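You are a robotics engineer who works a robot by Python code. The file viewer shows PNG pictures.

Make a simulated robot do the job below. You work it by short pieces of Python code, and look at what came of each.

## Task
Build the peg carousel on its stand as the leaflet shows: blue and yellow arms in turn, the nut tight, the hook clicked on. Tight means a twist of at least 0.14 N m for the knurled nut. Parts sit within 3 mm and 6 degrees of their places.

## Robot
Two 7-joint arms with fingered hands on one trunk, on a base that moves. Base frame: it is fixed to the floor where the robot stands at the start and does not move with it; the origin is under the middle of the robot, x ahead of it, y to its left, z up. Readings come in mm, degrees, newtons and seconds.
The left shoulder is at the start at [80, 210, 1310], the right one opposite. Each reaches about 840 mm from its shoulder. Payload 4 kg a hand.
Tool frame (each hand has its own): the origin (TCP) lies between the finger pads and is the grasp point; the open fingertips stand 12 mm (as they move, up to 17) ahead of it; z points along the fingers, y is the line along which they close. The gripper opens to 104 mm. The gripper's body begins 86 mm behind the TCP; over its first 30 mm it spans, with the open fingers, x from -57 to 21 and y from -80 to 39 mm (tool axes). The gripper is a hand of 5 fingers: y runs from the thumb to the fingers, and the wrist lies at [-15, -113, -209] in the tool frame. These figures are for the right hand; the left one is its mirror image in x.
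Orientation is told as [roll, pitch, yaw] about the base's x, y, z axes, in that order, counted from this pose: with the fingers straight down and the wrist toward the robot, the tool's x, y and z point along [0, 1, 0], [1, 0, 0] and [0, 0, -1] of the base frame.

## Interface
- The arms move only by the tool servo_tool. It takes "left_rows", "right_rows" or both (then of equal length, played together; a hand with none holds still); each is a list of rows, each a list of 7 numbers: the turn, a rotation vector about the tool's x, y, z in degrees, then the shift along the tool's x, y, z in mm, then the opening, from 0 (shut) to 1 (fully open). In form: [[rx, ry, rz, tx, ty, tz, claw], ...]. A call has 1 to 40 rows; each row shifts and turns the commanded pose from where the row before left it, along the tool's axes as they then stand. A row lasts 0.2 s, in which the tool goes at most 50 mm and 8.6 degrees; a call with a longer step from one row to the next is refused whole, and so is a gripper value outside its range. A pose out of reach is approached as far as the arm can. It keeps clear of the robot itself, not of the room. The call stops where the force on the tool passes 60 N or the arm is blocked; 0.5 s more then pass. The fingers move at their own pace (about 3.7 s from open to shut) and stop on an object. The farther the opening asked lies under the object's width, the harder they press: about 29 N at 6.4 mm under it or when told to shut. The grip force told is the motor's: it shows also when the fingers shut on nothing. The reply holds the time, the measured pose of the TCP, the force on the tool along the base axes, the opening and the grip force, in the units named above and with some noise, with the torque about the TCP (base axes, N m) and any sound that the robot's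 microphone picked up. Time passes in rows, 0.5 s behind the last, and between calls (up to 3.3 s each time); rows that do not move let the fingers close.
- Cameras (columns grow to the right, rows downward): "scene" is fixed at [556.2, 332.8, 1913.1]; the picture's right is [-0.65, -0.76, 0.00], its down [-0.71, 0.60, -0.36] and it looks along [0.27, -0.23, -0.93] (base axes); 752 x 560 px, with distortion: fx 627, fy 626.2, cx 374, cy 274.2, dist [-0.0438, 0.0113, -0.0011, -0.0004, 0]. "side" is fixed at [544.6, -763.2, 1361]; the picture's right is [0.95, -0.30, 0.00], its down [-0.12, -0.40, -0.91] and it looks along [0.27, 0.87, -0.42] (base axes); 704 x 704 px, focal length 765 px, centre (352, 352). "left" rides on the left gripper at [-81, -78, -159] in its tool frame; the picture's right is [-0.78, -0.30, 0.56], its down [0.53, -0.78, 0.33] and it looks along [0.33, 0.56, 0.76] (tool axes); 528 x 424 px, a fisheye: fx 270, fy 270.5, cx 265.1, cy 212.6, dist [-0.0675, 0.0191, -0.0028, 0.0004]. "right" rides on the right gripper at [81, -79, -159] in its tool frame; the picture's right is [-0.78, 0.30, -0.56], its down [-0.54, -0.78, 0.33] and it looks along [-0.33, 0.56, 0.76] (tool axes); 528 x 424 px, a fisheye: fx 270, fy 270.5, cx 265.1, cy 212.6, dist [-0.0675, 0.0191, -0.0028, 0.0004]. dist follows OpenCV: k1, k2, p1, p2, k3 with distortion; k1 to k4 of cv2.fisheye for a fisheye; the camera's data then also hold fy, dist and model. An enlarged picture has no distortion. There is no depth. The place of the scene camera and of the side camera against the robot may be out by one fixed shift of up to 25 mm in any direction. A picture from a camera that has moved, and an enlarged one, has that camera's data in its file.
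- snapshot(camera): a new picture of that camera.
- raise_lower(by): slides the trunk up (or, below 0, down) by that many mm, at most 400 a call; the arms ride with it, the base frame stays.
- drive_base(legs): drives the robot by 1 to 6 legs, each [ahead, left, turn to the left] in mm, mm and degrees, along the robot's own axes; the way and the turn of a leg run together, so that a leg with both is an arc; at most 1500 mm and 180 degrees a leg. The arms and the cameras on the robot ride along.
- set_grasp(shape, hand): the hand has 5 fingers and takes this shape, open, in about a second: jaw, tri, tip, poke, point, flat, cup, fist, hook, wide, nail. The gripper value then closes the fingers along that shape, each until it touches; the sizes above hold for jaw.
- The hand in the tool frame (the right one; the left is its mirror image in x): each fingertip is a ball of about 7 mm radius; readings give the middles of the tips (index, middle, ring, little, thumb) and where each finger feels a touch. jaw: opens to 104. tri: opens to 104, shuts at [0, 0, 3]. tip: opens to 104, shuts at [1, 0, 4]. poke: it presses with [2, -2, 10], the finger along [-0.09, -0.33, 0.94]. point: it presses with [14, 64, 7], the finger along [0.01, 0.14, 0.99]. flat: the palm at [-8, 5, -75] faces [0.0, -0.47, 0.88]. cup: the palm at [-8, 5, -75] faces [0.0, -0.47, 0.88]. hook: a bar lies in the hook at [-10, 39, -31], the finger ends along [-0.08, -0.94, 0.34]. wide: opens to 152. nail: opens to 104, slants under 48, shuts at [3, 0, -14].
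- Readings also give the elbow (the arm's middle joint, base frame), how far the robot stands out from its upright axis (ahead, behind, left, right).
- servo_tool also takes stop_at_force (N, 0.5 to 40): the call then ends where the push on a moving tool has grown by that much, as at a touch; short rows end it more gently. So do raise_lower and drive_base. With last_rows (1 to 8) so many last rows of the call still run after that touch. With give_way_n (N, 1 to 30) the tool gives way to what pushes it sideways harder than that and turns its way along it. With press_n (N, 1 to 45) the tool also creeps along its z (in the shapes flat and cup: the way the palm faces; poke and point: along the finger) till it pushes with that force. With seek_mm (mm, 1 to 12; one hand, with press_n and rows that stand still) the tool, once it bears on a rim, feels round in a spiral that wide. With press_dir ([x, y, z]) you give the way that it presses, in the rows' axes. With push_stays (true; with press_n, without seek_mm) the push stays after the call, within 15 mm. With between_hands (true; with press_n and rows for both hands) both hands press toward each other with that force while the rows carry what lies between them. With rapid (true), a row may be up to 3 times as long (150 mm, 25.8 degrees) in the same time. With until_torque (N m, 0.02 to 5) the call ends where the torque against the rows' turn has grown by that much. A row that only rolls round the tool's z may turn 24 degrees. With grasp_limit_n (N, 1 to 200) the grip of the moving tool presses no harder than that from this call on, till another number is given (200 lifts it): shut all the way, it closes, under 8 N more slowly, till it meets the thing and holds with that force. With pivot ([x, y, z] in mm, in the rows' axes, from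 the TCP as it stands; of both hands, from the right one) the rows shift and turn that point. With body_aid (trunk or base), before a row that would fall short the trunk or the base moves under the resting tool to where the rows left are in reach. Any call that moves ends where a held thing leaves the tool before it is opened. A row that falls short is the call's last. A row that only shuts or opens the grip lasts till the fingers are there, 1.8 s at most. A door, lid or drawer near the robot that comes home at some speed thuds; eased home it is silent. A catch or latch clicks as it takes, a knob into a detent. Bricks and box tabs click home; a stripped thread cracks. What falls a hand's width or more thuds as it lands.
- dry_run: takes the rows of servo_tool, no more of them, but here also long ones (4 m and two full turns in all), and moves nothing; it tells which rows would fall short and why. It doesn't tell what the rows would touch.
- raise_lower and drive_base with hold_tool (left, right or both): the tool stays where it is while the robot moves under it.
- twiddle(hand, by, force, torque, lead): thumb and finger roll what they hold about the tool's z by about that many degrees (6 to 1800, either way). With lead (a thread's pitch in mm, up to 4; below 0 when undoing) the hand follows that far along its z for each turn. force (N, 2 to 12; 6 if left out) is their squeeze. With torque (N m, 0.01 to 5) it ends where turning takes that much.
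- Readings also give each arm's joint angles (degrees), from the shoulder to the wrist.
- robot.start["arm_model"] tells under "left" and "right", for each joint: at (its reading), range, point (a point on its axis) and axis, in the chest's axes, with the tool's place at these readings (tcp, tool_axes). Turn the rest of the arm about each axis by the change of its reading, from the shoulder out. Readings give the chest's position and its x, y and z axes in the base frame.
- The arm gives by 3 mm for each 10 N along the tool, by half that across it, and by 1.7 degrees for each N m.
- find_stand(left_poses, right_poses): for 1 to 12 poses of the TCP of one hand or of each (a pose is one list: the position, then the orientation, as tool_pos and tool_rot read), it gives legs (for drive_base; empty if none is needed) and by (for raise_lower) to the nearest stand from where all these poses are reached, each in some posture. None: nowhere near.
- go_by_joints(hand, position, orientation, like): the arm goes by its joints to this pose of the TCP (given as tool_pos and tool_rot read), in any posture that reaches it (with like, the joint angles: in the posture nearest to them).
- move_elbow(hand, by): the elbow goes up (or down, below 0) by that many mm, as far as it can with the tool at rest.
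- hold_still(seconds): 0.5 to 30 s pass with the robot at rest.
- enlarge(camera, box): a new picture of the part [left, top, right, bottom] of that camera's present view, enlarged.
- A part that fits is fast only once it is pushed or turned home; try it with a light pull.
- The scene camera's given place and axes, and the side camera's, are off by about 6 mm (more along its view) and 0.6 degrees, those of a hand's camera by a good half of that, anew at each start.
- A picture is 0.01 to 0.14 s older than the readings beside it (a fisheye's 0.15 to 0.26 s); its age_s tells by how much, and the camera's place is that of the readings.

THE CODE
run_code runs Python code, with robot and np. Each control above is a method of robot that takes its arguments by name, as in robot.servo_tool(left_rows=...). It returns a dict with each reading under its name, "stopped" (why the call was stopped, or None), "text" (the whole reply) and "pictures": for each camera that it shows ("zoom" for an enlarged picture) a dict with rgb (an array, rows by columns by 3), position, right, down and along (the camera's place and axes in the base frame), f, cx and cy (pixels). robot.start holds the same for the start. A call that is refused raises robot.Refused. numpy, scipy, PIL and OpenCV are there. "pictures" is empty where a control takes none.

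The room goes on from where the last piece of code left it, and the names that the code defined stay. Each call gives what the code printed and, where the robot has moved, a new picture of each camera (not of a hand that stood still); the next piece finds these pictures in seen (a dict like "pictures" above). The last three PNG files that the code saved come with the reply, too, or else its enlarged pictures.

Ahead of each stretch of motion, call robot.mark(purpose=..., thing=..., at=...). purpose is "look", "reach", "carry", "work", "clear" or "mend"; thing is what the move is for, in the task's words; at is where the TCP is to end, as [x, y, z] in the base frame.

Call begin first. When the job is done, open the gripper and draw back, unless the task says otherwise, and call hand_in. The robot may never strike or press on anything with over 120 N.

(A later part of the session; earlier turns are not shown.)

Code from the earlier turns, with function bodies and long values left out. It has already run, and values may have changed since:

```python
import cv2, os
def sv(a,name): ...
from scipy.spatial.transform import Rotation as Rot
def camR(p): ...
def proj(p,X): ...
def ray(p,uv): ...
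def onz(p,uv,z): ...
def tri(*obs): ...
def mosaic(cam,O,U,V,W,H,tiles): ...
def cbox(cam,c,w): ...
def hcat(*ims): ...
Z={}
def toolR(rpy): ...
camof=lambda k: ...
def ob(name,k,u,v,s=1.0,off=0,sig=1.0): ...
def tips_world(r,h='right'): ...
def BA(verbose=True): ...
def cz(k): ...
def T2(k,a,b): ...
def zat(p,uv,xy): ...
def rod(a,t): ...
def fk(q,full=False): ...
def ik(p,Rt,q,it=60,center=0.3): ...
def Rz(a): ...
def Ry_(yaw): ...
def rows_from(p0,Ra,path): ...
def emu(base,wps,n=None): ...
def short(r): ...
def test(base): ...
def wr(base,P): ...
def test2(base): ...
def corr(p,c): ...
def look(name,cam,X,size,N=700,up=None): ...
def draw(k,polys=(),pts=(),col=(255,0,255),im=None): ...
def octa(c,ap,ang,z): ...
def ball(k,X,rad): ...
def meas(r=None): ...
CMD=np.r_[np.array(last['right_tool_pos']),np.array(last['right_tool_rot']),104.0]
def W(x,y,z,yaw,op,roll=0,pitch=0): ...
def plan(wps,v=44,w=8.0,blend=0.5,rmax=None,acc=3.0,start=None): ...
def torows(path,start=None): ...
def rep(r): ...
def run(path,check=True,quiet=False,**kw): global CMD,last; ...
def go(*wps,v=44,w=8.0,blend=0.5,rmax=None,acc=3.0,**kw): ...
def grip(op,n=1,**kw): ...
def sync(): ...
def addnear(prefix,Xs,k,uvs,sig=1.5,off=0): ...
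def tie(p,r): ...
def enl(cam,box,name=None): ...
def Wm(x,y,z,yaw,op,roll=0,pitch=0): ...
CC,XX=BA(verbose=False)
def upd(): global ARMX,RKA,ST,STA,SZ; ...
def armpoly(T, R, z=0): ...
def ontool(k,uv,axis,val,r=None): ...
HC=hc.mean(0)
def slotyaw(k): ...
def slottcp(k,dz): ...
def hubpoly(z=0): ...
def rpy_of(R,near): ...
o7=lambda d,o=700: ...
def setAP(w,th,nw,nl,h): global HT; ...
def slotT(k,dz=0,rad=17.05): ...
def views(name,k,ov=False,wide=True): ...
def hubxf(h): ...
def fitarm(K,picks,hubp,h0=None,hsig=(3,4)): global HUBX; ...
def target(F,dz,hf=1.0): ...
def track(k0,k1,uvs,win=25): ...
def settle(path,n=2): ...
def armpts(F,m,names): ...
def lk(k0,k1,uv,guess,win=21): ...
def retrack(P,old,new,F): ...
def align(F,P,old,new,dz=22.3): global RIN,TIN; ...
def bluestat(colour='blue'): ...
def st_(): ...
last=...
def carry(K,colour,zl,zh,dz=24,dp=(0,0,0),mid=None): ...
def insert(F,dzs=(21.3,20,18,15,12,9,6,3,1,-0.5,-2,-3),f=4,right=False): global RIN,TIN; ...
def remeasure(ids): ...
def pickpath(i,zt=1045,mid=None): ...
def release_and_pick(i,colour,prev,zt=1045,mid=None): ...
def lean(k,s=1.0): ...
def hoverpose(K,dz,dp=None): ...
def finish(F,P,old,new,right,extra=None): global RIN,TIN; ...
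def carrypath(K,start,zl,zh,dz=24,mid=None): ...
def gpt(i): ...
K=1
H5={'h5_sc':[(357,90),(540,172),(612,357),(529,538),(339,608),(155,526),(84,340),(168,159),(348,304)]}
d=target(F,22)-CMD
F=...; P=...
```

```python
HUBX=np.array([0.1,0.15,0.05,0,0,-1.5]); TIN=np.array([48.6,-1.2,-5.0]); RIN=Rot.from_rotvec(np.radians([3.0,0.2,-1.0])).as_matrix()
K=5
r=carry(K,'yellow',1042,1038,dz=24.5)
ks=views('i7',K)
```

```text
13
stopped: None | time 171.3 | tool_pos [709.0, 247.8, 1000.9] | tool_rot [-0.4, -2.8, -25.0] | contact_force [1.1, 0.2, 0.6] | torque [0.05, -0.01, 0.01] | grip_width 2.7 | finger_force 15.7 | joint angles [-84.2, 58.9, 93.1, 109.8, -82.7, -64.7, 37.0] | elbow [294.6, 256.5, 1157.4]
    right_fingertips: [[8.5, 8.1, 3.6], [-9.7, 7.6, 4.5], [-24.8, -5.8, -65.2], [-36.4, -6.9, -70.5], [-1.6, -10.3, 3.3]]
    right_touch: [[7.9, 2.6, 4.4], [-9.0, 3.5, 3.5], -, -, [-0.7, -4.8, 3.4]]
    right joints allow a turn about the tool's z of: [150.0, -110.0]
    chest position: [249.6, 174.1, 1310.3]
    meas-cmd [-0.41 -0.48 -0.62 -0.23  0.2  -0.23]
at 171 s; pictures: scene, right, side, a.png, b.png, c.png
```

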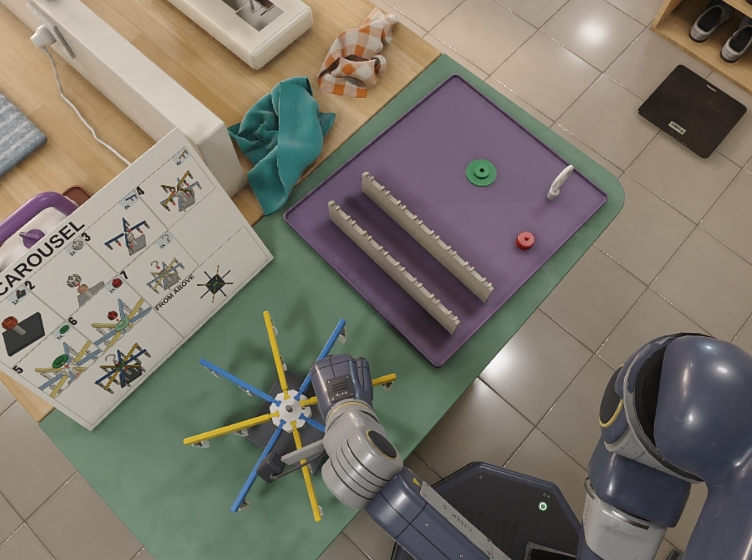

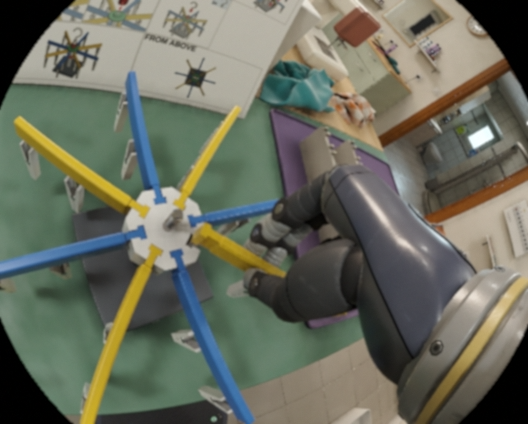

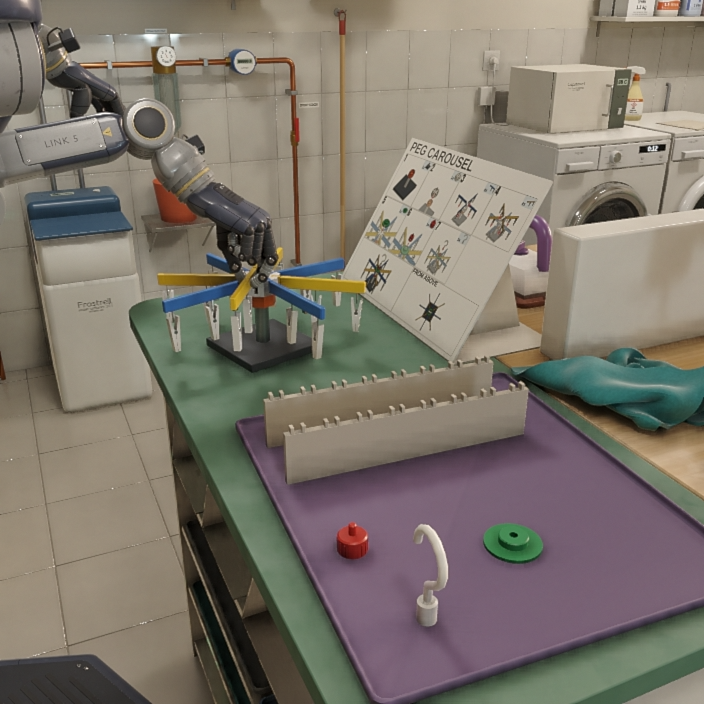

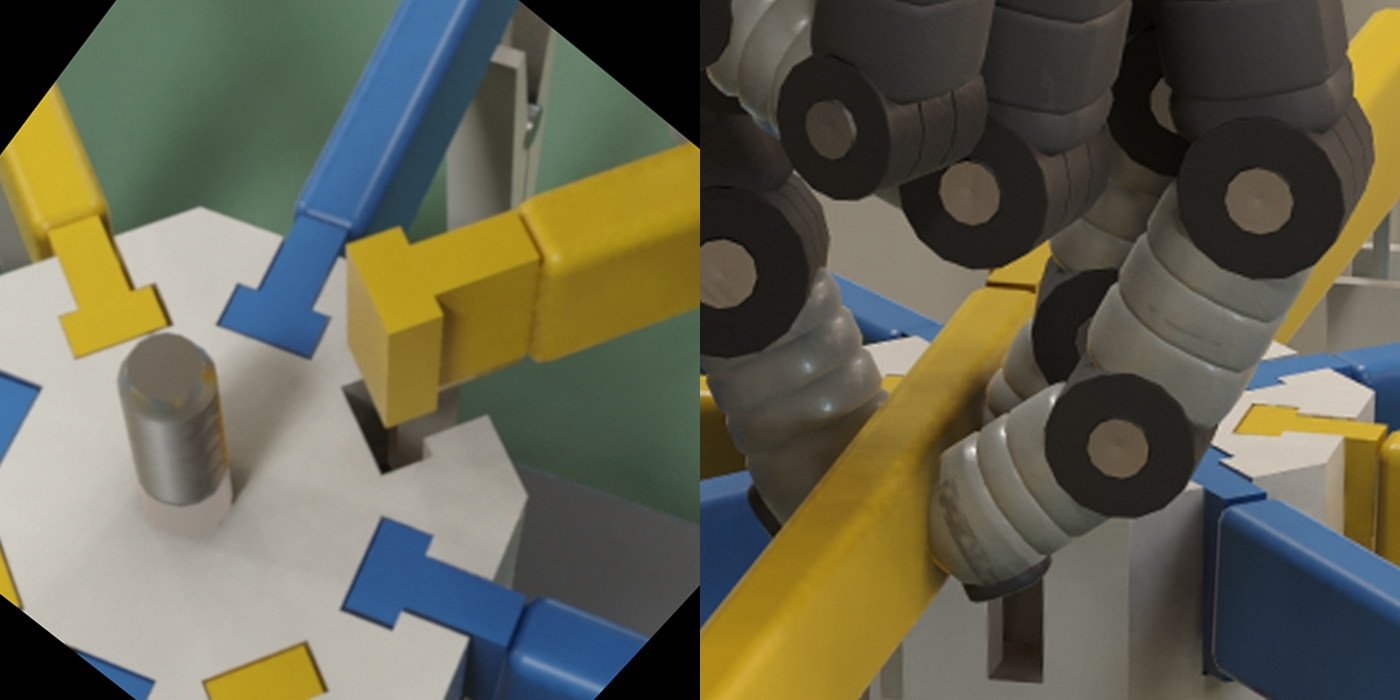

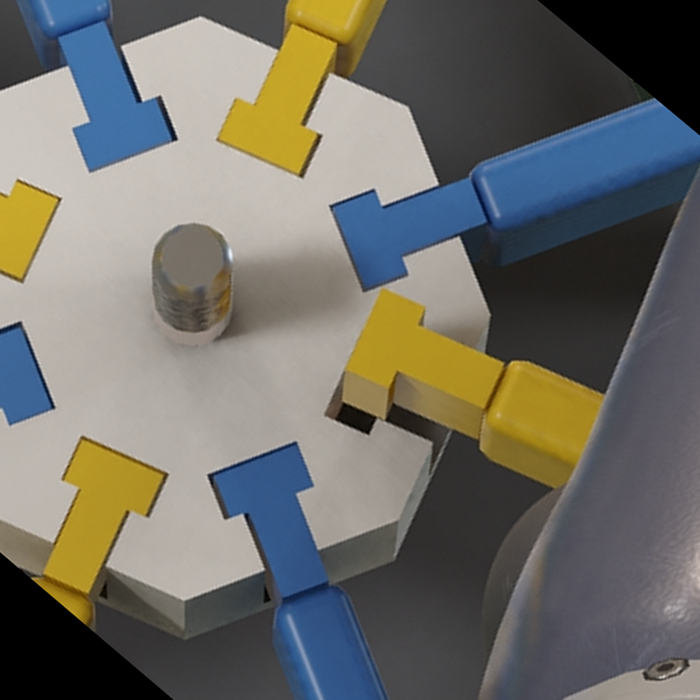

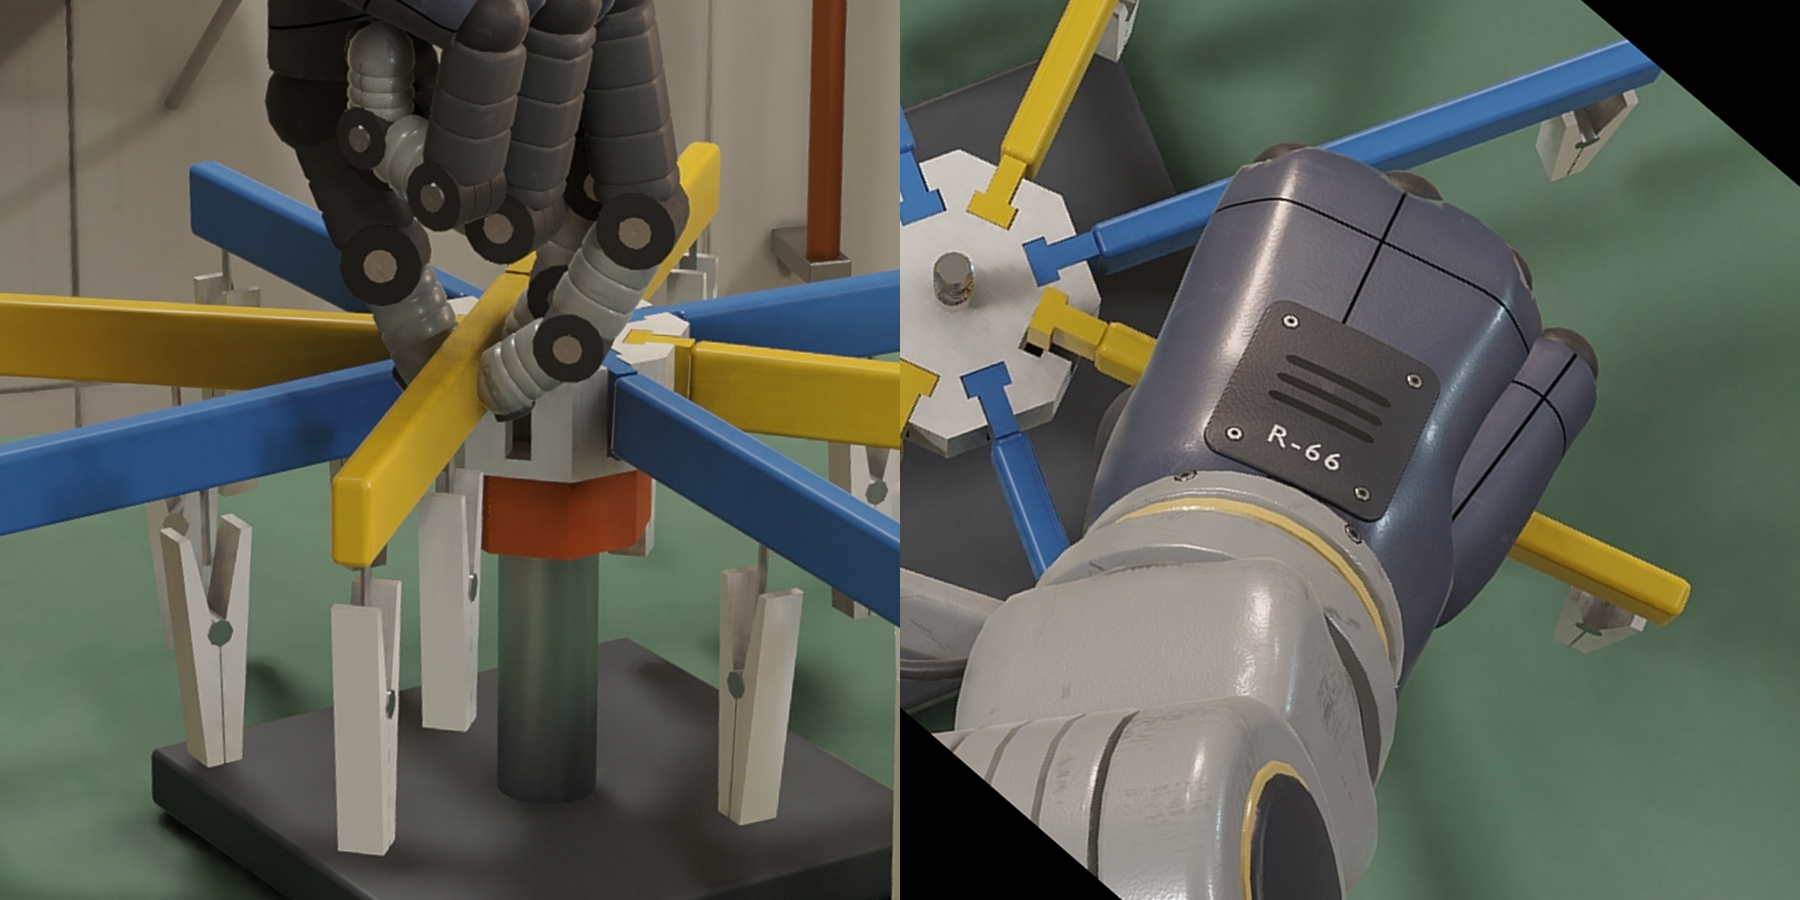

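```python
P=({'i7_r':{'F+':(346,244),'F-':(388,334),'B-':(442,315),'B+':(401,226),'Fb-':(388,428),'N-':(538,256),'N+':(518,211),'Bb-':(439,408)},
 'i7_sc':{'F+':(383,289),'F-':(344,370),'B-':(387,391),'B+':(426,308),'N-':(484,407),'N+':(504,363),'Fb-':(342,400),'Bb-':(385,420)},
 'i7w_sd':{'tip':(349,479),'tipb-':(335,564),'tipb+':(366,566)},'i7w_sc':{'tip':(782,599)}},
 {'i7_r':[(201,206),(528,496),(488,414),(384,475),(341,387),(382,516),(341,609),(307,643),(203,683),(312,359),(217,324),(173,324),(76,359),(42,387),(166,367)],
  'i7_sd':o7([(1233,432),(1374,390),(1341,444)]),
  'i7_sc':[(200,16),(408,105),(490,316),(397,522),(185,600),(89,172),(177,139),(217,139),(302,177),(330,207),(364,291),(298,442),(208,475),(168,473),(82,435),(192,256),(324,415),(61,199),(22,282)]})
F=fitarm(5,*P)
d=target(F,22)-CMD; print(d)
if abs(d[:6]).max()<5: F,P=finish(F,P,'i7','i7b',False)
```

```text
i7_r {'F+': [2.4, 2.2], 'F-': [1.9, 0.3], 'B-': [2.5, -0.6], 'B+': [0.9, 1.1], 'Fb-': [2.1, -1.1], 'N-': [-0.1, -0.4], 'N+': [-3.4, -0.0], 'Bb-': [1.2, 0.2]}
  i7_sc {'F+': [-1.6, -0.8], 'F-': [1.0, -1.6], 'B-': [1.6, -3.3], 'B+': [-0.9, -0.5], 'N-': [-2.1, -1.1], 'N+': [-3.2, 1.1], 'Fb-': [-0.4, -0.7], 'Bb-': [-0.5, -1.6]}
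  i7w_sd {'tip': [-0.1, 0.5], 'tipb-': [-1.4, -0.2], 'tipb+': [0.4, 0.8]}
  i7w_sc {'tip': [-3.8, 0.1]}
  hub i7_r [1.8 1.3 2.  1.8 2.  1.4 0.8 1.1 0.5 1.3 0.7 0.7 0.4 0.8 5.2]
  hub i7_sd [1.5 0.8 8.9]
  hub i7_sc [0.8 2.3 0.5 1.9 1.2 1.6 0.9 1.1 0.8 1.5 1.  2.9 1.8 2.7 2.9 4.5 2.3 1.7 0.9]
in hand [47.39 -0.88 -5.43  2.44  0.43 -0.91] +- [0.21 0.19 0.45 0.35 0.21 0.14]
hub [ 0.11  0.2  -0.02  0.27 -0.22 -1.63] +- [0.16 0.2  0.28 0.4  0.31 0.13]
{'right': array([-0.65,  1.03,  0.34, -0.95,  0.71, -0.35]), 'scene': array([ 0.09, -0.03,  0.02,  0.06, -0.08,  0.03]), 'side': array([-0.57,  0.01, -0.03, -0.01,  0.03,  0.  ])}
T in slot frame (inward, y, down) [ -0.86   0.59 -23.61] bottom [-0.98  0.68 -3.62] rot [-0.26 -0.32  0.19]
[-0.05  1.01 -1.88  0.32  0.26  0.18  0.  ]
stopped: None | time 172.2 | tool_pos [709.0, 249.1, 999.4] | tool_rot [0.0, -3.0, -24.9] | contact_force [-0.7, -0.1, -1.1] | torque [0.02, 0.05, 0.02] | grip_width 3.1 | finger_force 15.4 | joint angles [-84.5, 58.6, 93.5, 109.8, -82.3, -64.3, 37.5] | elbow [292.4, 257.7, 1153.4]
    right_mean force: [0.18, 0.67, -0.12]
    right_fingertips: [[7.9, 7.2, 4.1], [-9.7, 7.6, 4.5], [-25.4, -4.2, -65.3], [-36.4, -6.9, -70.5], [-1.6, -10.3, 3.3]]
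    right_touch: [[7.8, 3.0, 4.3], [-9.2, 2.8, 3.8], -, -, [-0.9, -5.0, 3.4]]
    right joints allow a turn about the tool's z of: [150.0, -110.0]
    chest position: [249.6, 174.0, 1310.3]
    meas-cmd [-0.36 -0.18 -0.24 -0.15 -0.26 -0.31]
  i7b_r {'F-': [0.8, -0.8], 'B-': [1.8, -1.1], 'B+': [0.5, 0.1], 'Fb-': [-0.9, -0.4], 'N-': [-0.2, 0.5], 'N+': [-3.5, 0.8], 'Bb-': [-2.2, 4.8]}
  i7b_sc {'F+': [1.1, 1.0], 'F-': [0.8, 0.4], 'B-': [3.6, -1.4], 'B+': [1.5, 0.4], 'N-': [-0.1, -0.0], 'N+': [-0.8, 2.6], 'Fb-': [-3.6, -1.2]}
  i7bw_sd {'tip': [2.4, -2.9], 'tipb-': [1.1, -4.1], 'tipb+': [2.7, -2.5]}
  i7bw_sc {'tip': [-2.1, 3.1]}
  hub i7b_r [1.2 0.2 1.1 1.  2.9 2.2 1.6 0.3 0.3 1.  1.1 0.4 1.1 1. ]
  hub i7b_sd [8.2 0.4]
  hub i7b_sc [0.4 1.3 1.4 2.5 1.2 2.  1.7 0.5 1.2 1.9 1.1 2.7 1.3 2.6 2.7 2.1 2.5 1.7]
in hand [46.65 -0.43 -6.93  2.34  0.7  -1.01] +- [0.29 0.47 0.58 0.43 0.35 0.16]
hub [ 0.41  0.23  1.88  0.19 -0.09 -1.69] +- [0.5  0.2  0.41 0.53 0.37 0.15]
{'right': array([-1.66,  2.48, -0.32, -0.5 ,  0.27, -0.13]), 'scene': array([-0.5 , -0.01, -0.15, -0.13,  0.11,  0.11]), 'side': array([ 0.84, -0.03,  0.18,  0.3 , -0.18, -0.09])}
T in slot frame (inward, y, down) [ -0.66   0.02 -22.03] bottom [-0.5   0.25 -2.04] rot [-0.66  0.46 -0.1 ]
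rest [ 0.09  0.62  0.34 -0.47  0.65 -0.07  0.  ] 18
stopped: None | time 174.9 | tool_pos [709.2, 248.9, 975.7] | tool_rot [-0.3, -2.5, -24.8] | contact_force [-0.5, -0.4, 2.4] | torque [0.0, 0.02, -0.01] | grip_width 3.1 | finger_force 14.9 | joint angles [-84.7, 56.3, 96.2, 107.4, -80.3, -62.9, 39.6] | elbow [297.1, 252.4, 1145.5]
    right_fingertips: [[7.9, 7.2, 4.1], [-9.7, 7.6, 4.5], [-25.4, -4.2, -65.3], [-36.4, -6.9, -70.5], [-1.6, -10.3, 3.3]]
    right_touch: [[8.3, 3.2, 3.9], [-8.9, 2.6, 4.9], -, -, [-0.4, -4.6, 2.9]]
    right joints allow a turn about the tool's z of: [150.0, -120.0]
    chest position: [249.3, 173.8, 1310.4]
    meas-cmd [-0.29 -1.09  0.72  0.02 -0.41 -0.14]
at 175 s; pictures: scene, right, side, c.png, a.png, b.png
```

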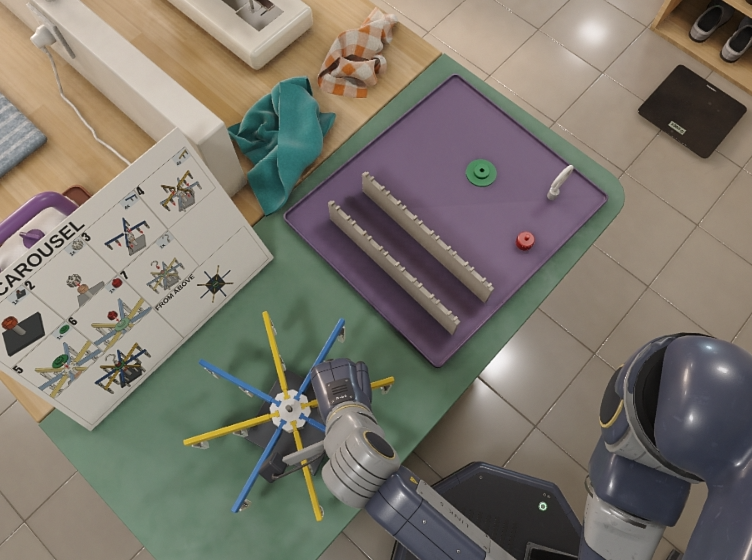

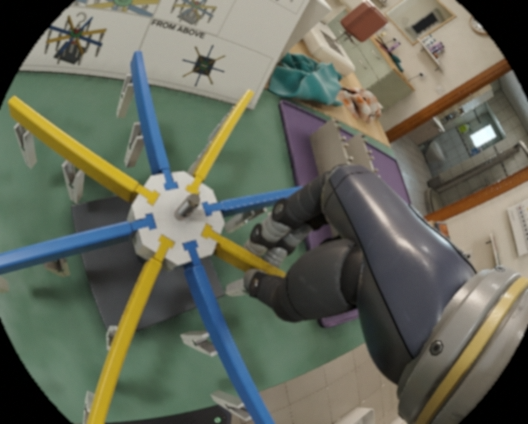

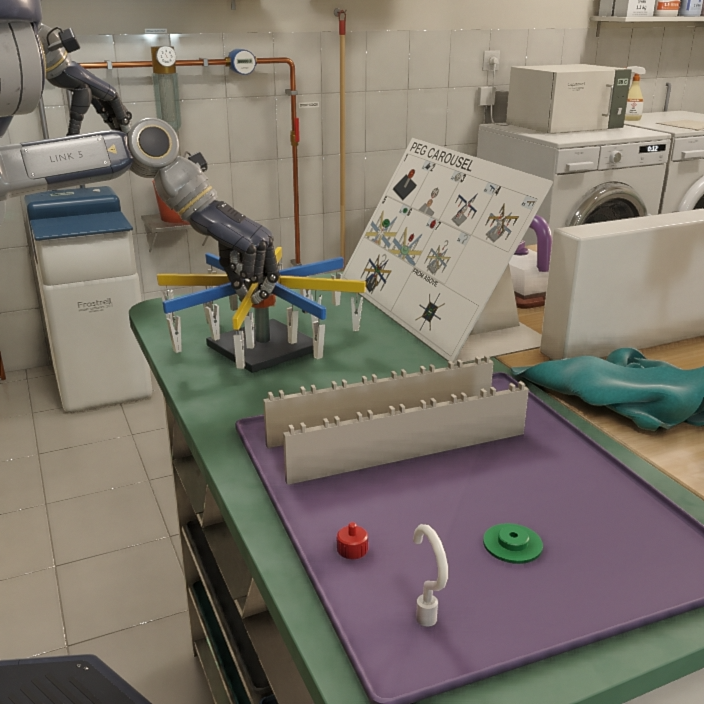

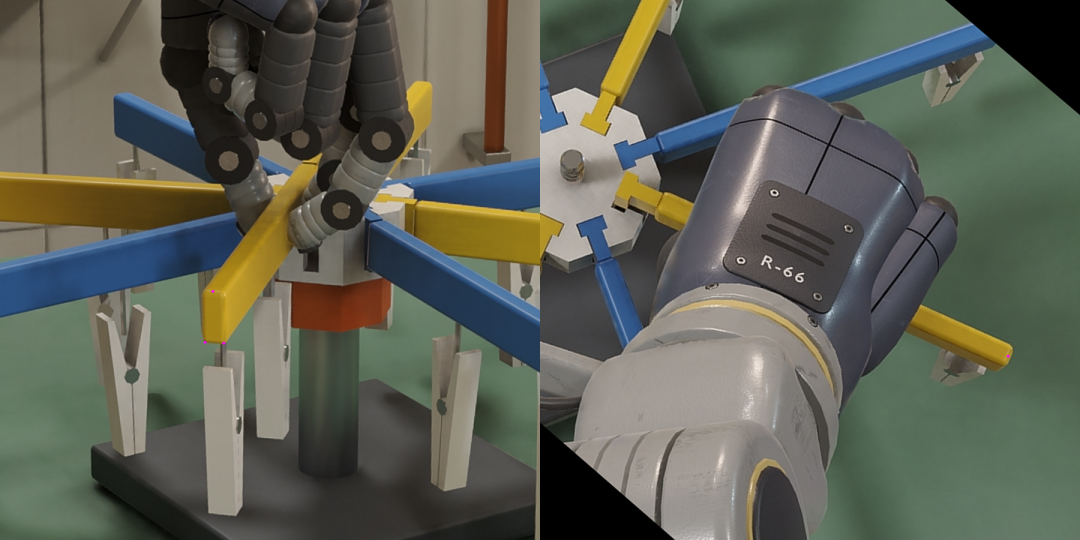

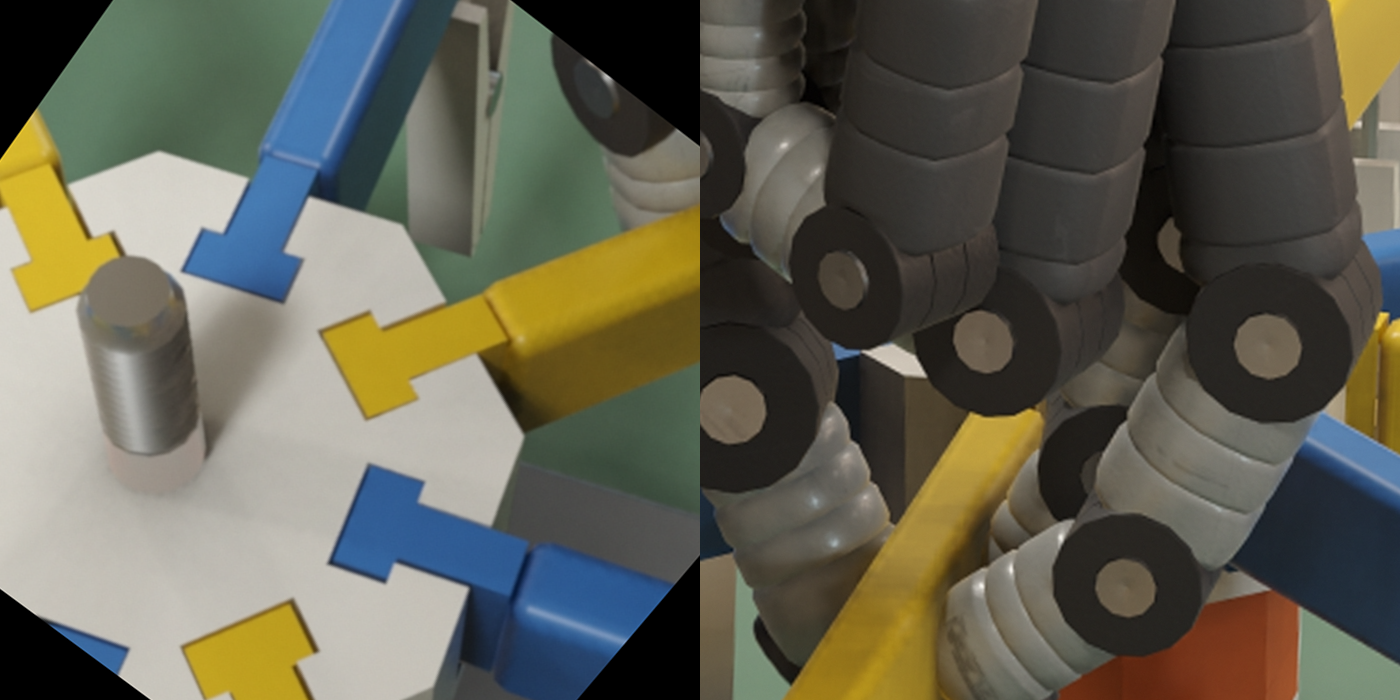

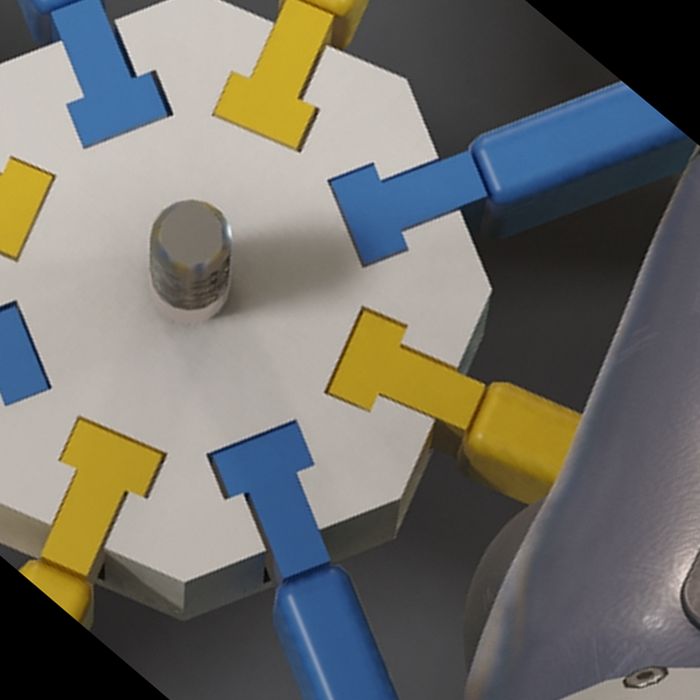

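```python
Z['capn_sc']=enl('scene',cbox('scene',(481,172),80)); Z['nutn_sc']=enl('scene',cbox('scene',(535,205),125))
def shift(k0,k1,uv,z,h=45):
    A=Z[k0]['rgb']; B=Z[k1]['rgb']; t=cv2.getRectSubPix(A,(2*h+1,)*2,uv).astype(np.float32); s=cv2.getRectSubPix(B,(2*h+61,)*2,uv).astype(np.float32)
    M=cv2.matchTemplate(s,t,cv2.TM_CCOEFF_NORMED); j,i=np.unravel_index(M.argmax(),M.shape)
    return onz(cz(k1),(uv[0]+i-30,uv[1]+j-30),z)-onz(cz(k0),uv,z),M.max()
d,s=shift('cap_sc','capn_sc',(379.,261.),877); CAP=XX['cap']+d; print(CAP,d,s)
d,s=shift('nut_sc','nutn_sc',(316.,481.),884); NUT=XX['nut']+d; print(NUT,d,s)
d,s=shift('nut_sc','nutn_sc',(485.,205.),886); HOOK=T2('nut',(488,197),(1294,513))[0]+d; print(HOOK,d,s)
robot.mark(purpose='clear',thing='yellow arm',at=[float(CMD[0]),float(CMD[1]),1030])
c=CMD.copy(); c[2]+=0.5; c[6]=16; up=c.copy(); up[2]=1045
YC=-25.0; g=CAP-Ry_(YC)@[0,0.5,0]
path=settle(plan([up,W(g[0],g[1],1000,YC,37),W(g[0],g[1],CAP[2]+20,YC,37)],rmax=1.2,start=c),1)
print(short(robot.dry_run(right_rows=torows(list(path)+[W(g[0],g[1],CAP[2],YC,37)]))))
run([c],check=False,quiet=True)
if last['right_grip_width']<12: grip(16,quiet=True)
print('open',last['right_grip_width'],last['right_finger_force'],last.get('right_touch'))
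robot.mark(purpose='reach',thing='green cap',at=[float(g[0]),float(g[1]),float(CAP[2]+3)])
r=run(path); tw=tips_world(r)
def circ(c,rad,dz=0):
    a=np.linspace(0,2*np.pi,48,endpoint=False); return np.c_[c[0]+rad*np.cos(a),c[1]+rad*np.sin(a),np.full(48,c[2]+dz)]
ks=[look('k0','right',CAP+[0,0,5],90),look('k0','side',CAP+[0,0,12],90)]
sv(hcat(*[draw(k,[circ(CAP,4.4),circ(CAP,29,-8)]+[ball(k,tw[i],7) for i in (0,1,4)]) for k in ks]),'a.png')
ks=[look('h8','scene',HC,80),look('h8','side',HC,80)]
sv(hcat(draw(ks[0]),draw(ks[1])),'b.png')
```

```text
[ 875.48 -241.73  877.44] [-1.16 -0.29  0.  ] 0.99412185
[ 720.47 -200.48  896.18] [-1.22 -0.92  0.  ] 0.992414
[ 754.22 -309.29  886.24] [-0.85 -0.46  0.  ] 0.9845995
ok
open 14.8 0.0 None
stopped: None | time 181.1 | tool_pos [876.8, -242.3, 896.6] | tool_rot [-0.1, 0.2, -25.0] | contact_force [0.0, -0.4, -1.2] | torque [0.01, 0.03, -0.03] | grip_width 36.5 | finger_force 0.1 | joint angles [29.5, 51.0, 80.7, 71.4, -22.7, -59.0, -50.2] | elbow [659.9, 76.1, 1122.1]
    right_fingertips: [[8.0, 26.2, 4.1], [-8.8, 25.5, 3.7], [-25.8, -7.2, -55.5], [-37.2, -9.2, -61.5], [0.2, -26.1, 3.0]]
    right joints allow a turn about the tool's z of: [110.0, -80.0]
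    chest position: [250.2, 172.2, 1310.2]
    meas-cmd [ 1.77 -0.78 -0.84 -0.1   0.2   0.  ]
at 181 s; pictures: scene, right, side, a.png, b.png
```

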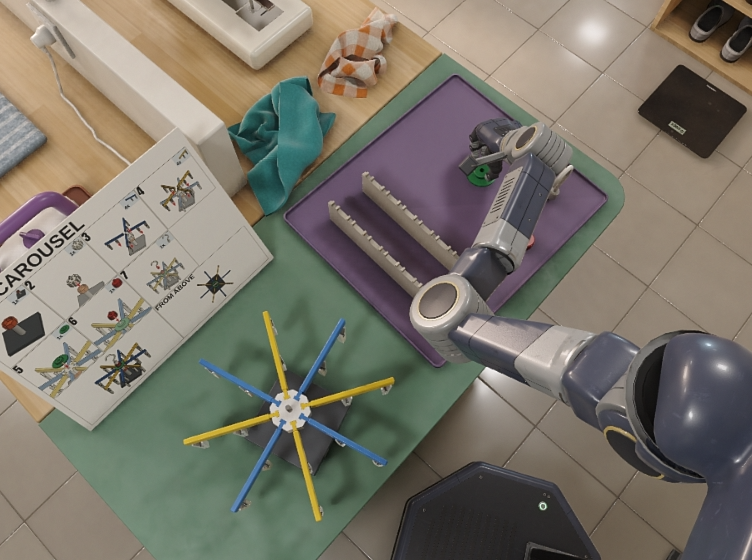

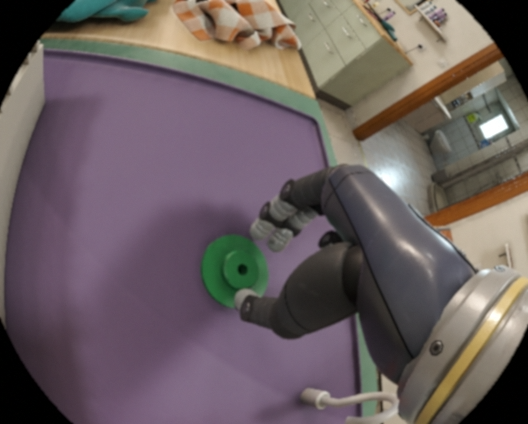

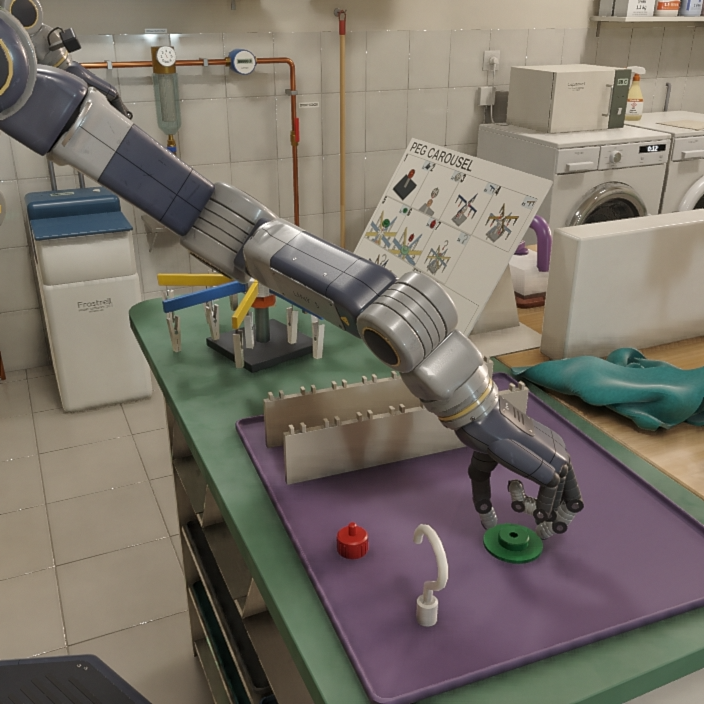

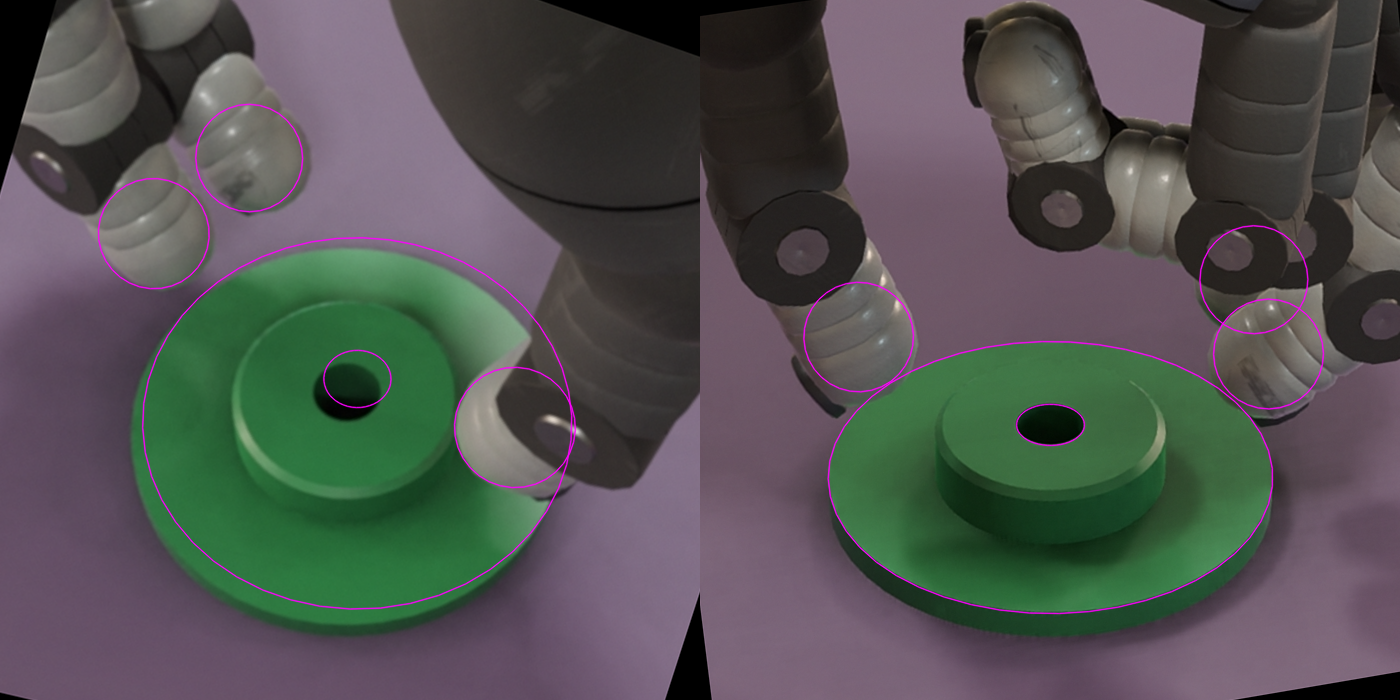

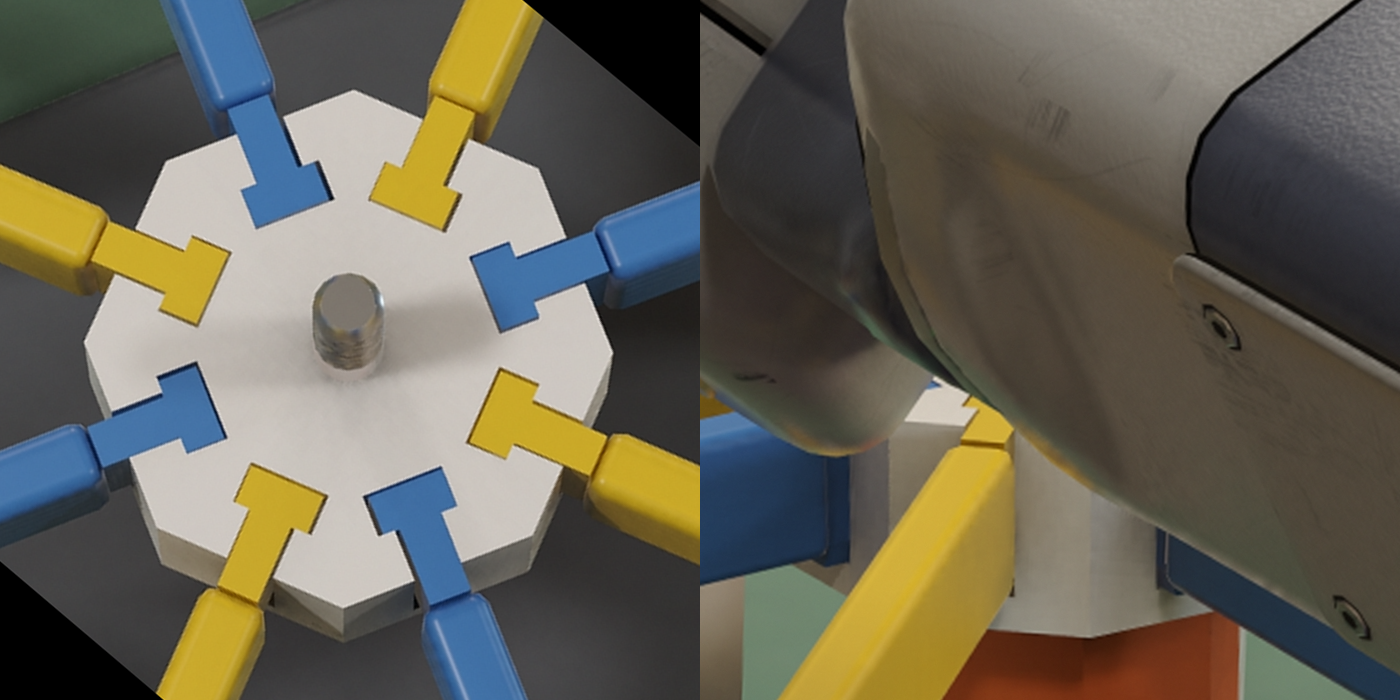

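```python
m=meas(); Rt=toolR(m[3:]); zt_=((CAP-m[:3])@Rt)[2]
ct=ontool('k0_r',(347,391),2,zt_); print(ct,(CAP-m[:3])@Rt)
d=Rt@np.array([ct[0]*0.85+0.2,ct[1]*0.85-0.5,0]); c=CMD.copy(); c[:2]+=d[:2]
path=[np.r_[c[:2],CAP[2]+z,c[3:]] for z in (16,12,8,6,4.5,3.5,2.7,2,1.3,0.6,0,-0.6)]
r=run(path,stop_at_force=2); tw=tips_world(r)
ks=[look('k1','right',CAP,80),look('k1','side',CAP+[0,0,3],80)]
sv(hcat(*[draw(k,[circ(CAP,4.4)]) for k in ks]),'a.png')
```

```text
[ 2.32 -1.71 19.17] [-0.01 -1.37 19.17]
stopped: stopped in row 10 (right hand): the force on the tool changed by as much as was asked; the commanded pose now lies on the row's line, as far along as the tool got | time 183.6 | tool_pos [872.8, -239.0, 880.4] | tool_rot [-0.1, 0.2, -25.0] | contact_force [0.1, -0.4, -0.4] | torque [-0.01, -0.03, 0.02] | grip_width 37.1 | finger_force 0.1 | joint angles [29.3, 49.2, 81.2, 70.0, -21.1, -57.0, -50.5] | elbow [652.1, 72.3, 1111.0]
    right_fingertips: [[8.0, 26.2, 4.1], [-9.1, 26.2, 4.0], [-25.8, -7.2, -55.5], [-37.2, -9.2, -61.5], [0.2, -26.1, 3.0]]
    right_touch: [-, [-13.2, 24.1, 11.8], -, -, -]
    right joints allow a turn about the tool's z of: [110.0, -80.0]
    chest position: [250.2, 172.2, 1310.2]
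    stopped in row 10 (right hand): the force on the tool changed by as much as was asked; the commanded pose now lies on the row's line, as far along as the tool got
    meas-cmd [-1.38 -0.27  3.56 -0.1   0.2   0.  ]
at 184 s; pictures: scene, right, side, a.png
```

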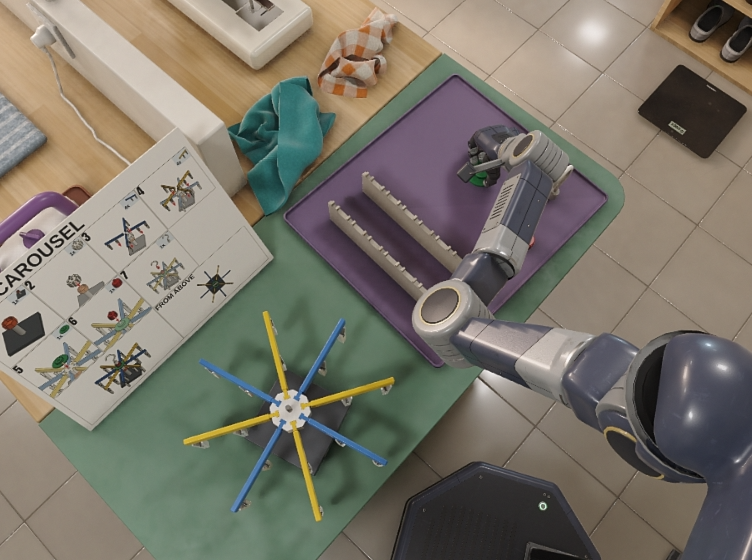

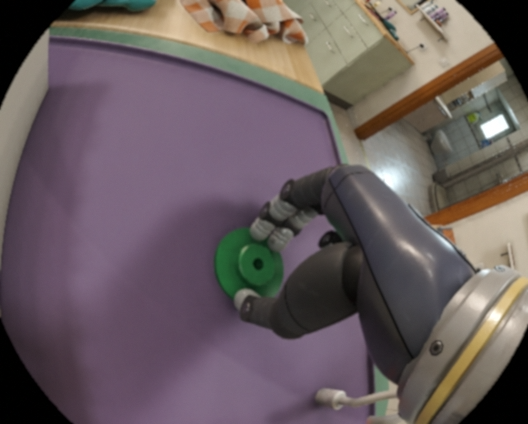

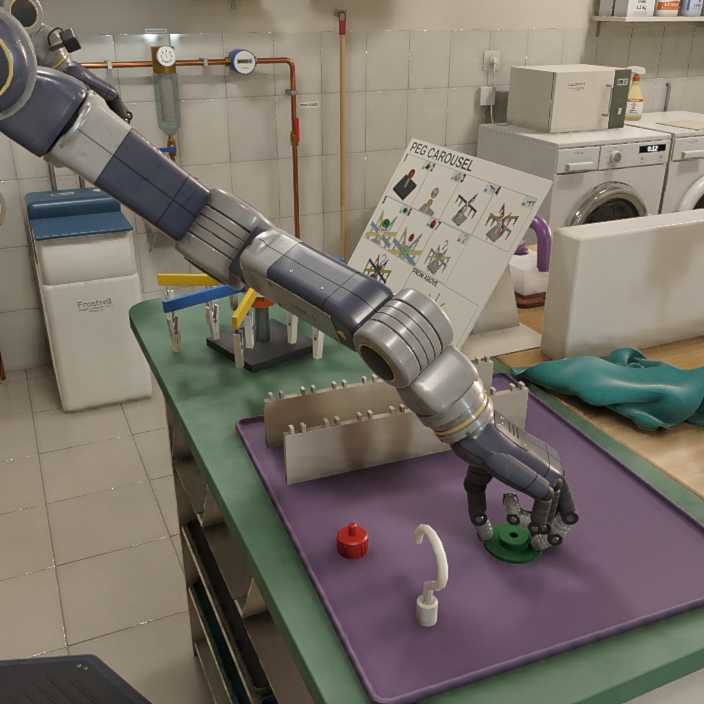

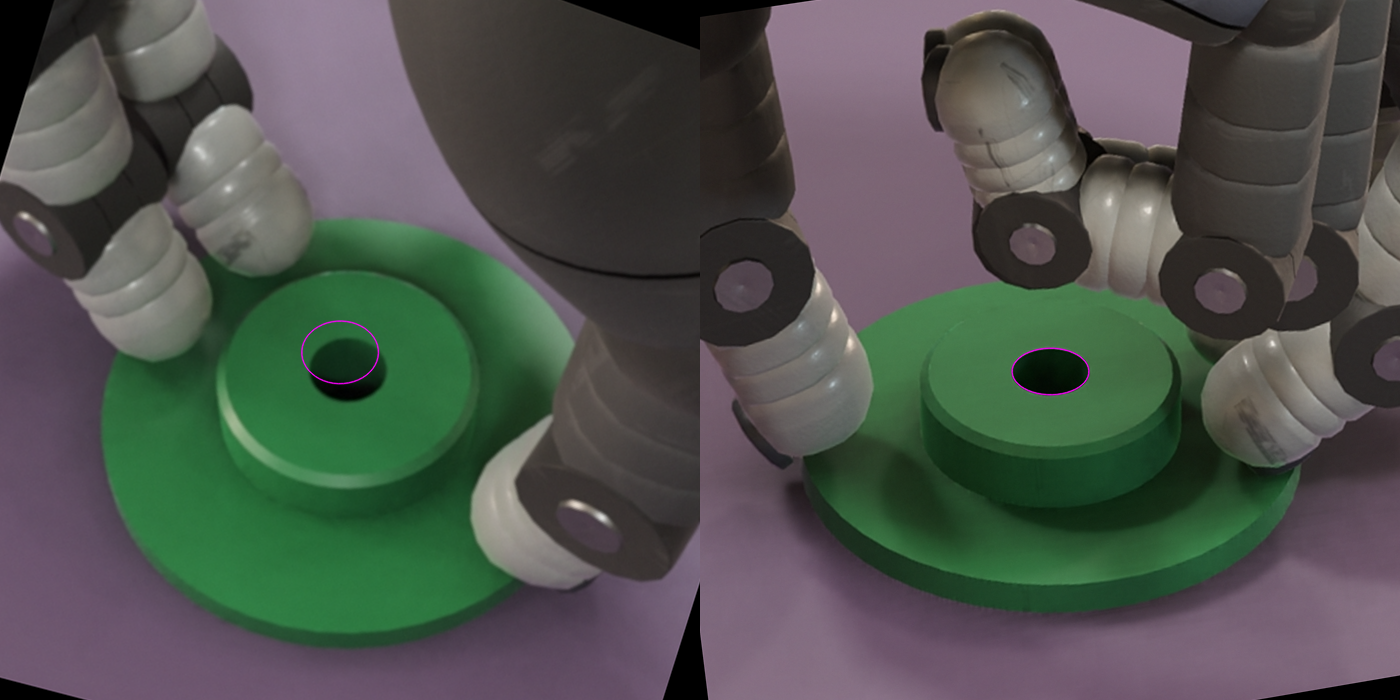

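```python
CMD[2]=879.8
print(ontool('k1_r',(348,370),2,3.8))
c=CMD.copy(); c[:3]+=Ry_(YC)@[0,0.8,0.7]
c2=c.copy(); c2[6]=0
r=run([c,c2,c2],check=False,grasp_limit_n=8)
ks=[look('k2','right',CAP,80),look('k2','side',CAP+[0,0,3],80)]
sv(hcat(*[draw(k,[circ(CAP,4.4)]) for k in ks]),'a.png')
```

```text
[-0.5   1.54  3.8 ]
stopped: None | time 185.4 | tool_pos [873.2, -239.0, 880.4] | tool_rot [-0.1, 0.2, -25.0] | contact_force [0.2, 0.2, 1.1] | torque [0.02, 0.02, -0.01] | grip_width 23.7 | finger_force 8.4 | joint angles [29.5, 49.3, 81.1, 69.8, -21.2, -56.9, -50.4] | elbow [653.0, 74.3, 1113.0]
    right_mean force: [-0.22, 0.29, 2.8]
    right_fingertips: [[7.8, 17.9, 3.3], [-8.8, 19.8, 3.2], [-25.6, -7.3, -61.4], [-35.9, -7.6, -67.2], [-0.1, -17.5, 2.3]]
    right_touch: [[5.7, 14.0, 4.6], [-7.4, 14.3, 5.1], -, -, [-0.2, -13.6, 6.5]]
    right joints allow a turn about the tool's z of: [110.0, -80.0]
    chest position: [249.8, 172.5, 1310.3]
    meas-cmd [-1.7   0.07  1.3  -0.1   0.2   0.  ]
at 185 s; pictures: scene, right, side, a.png
```

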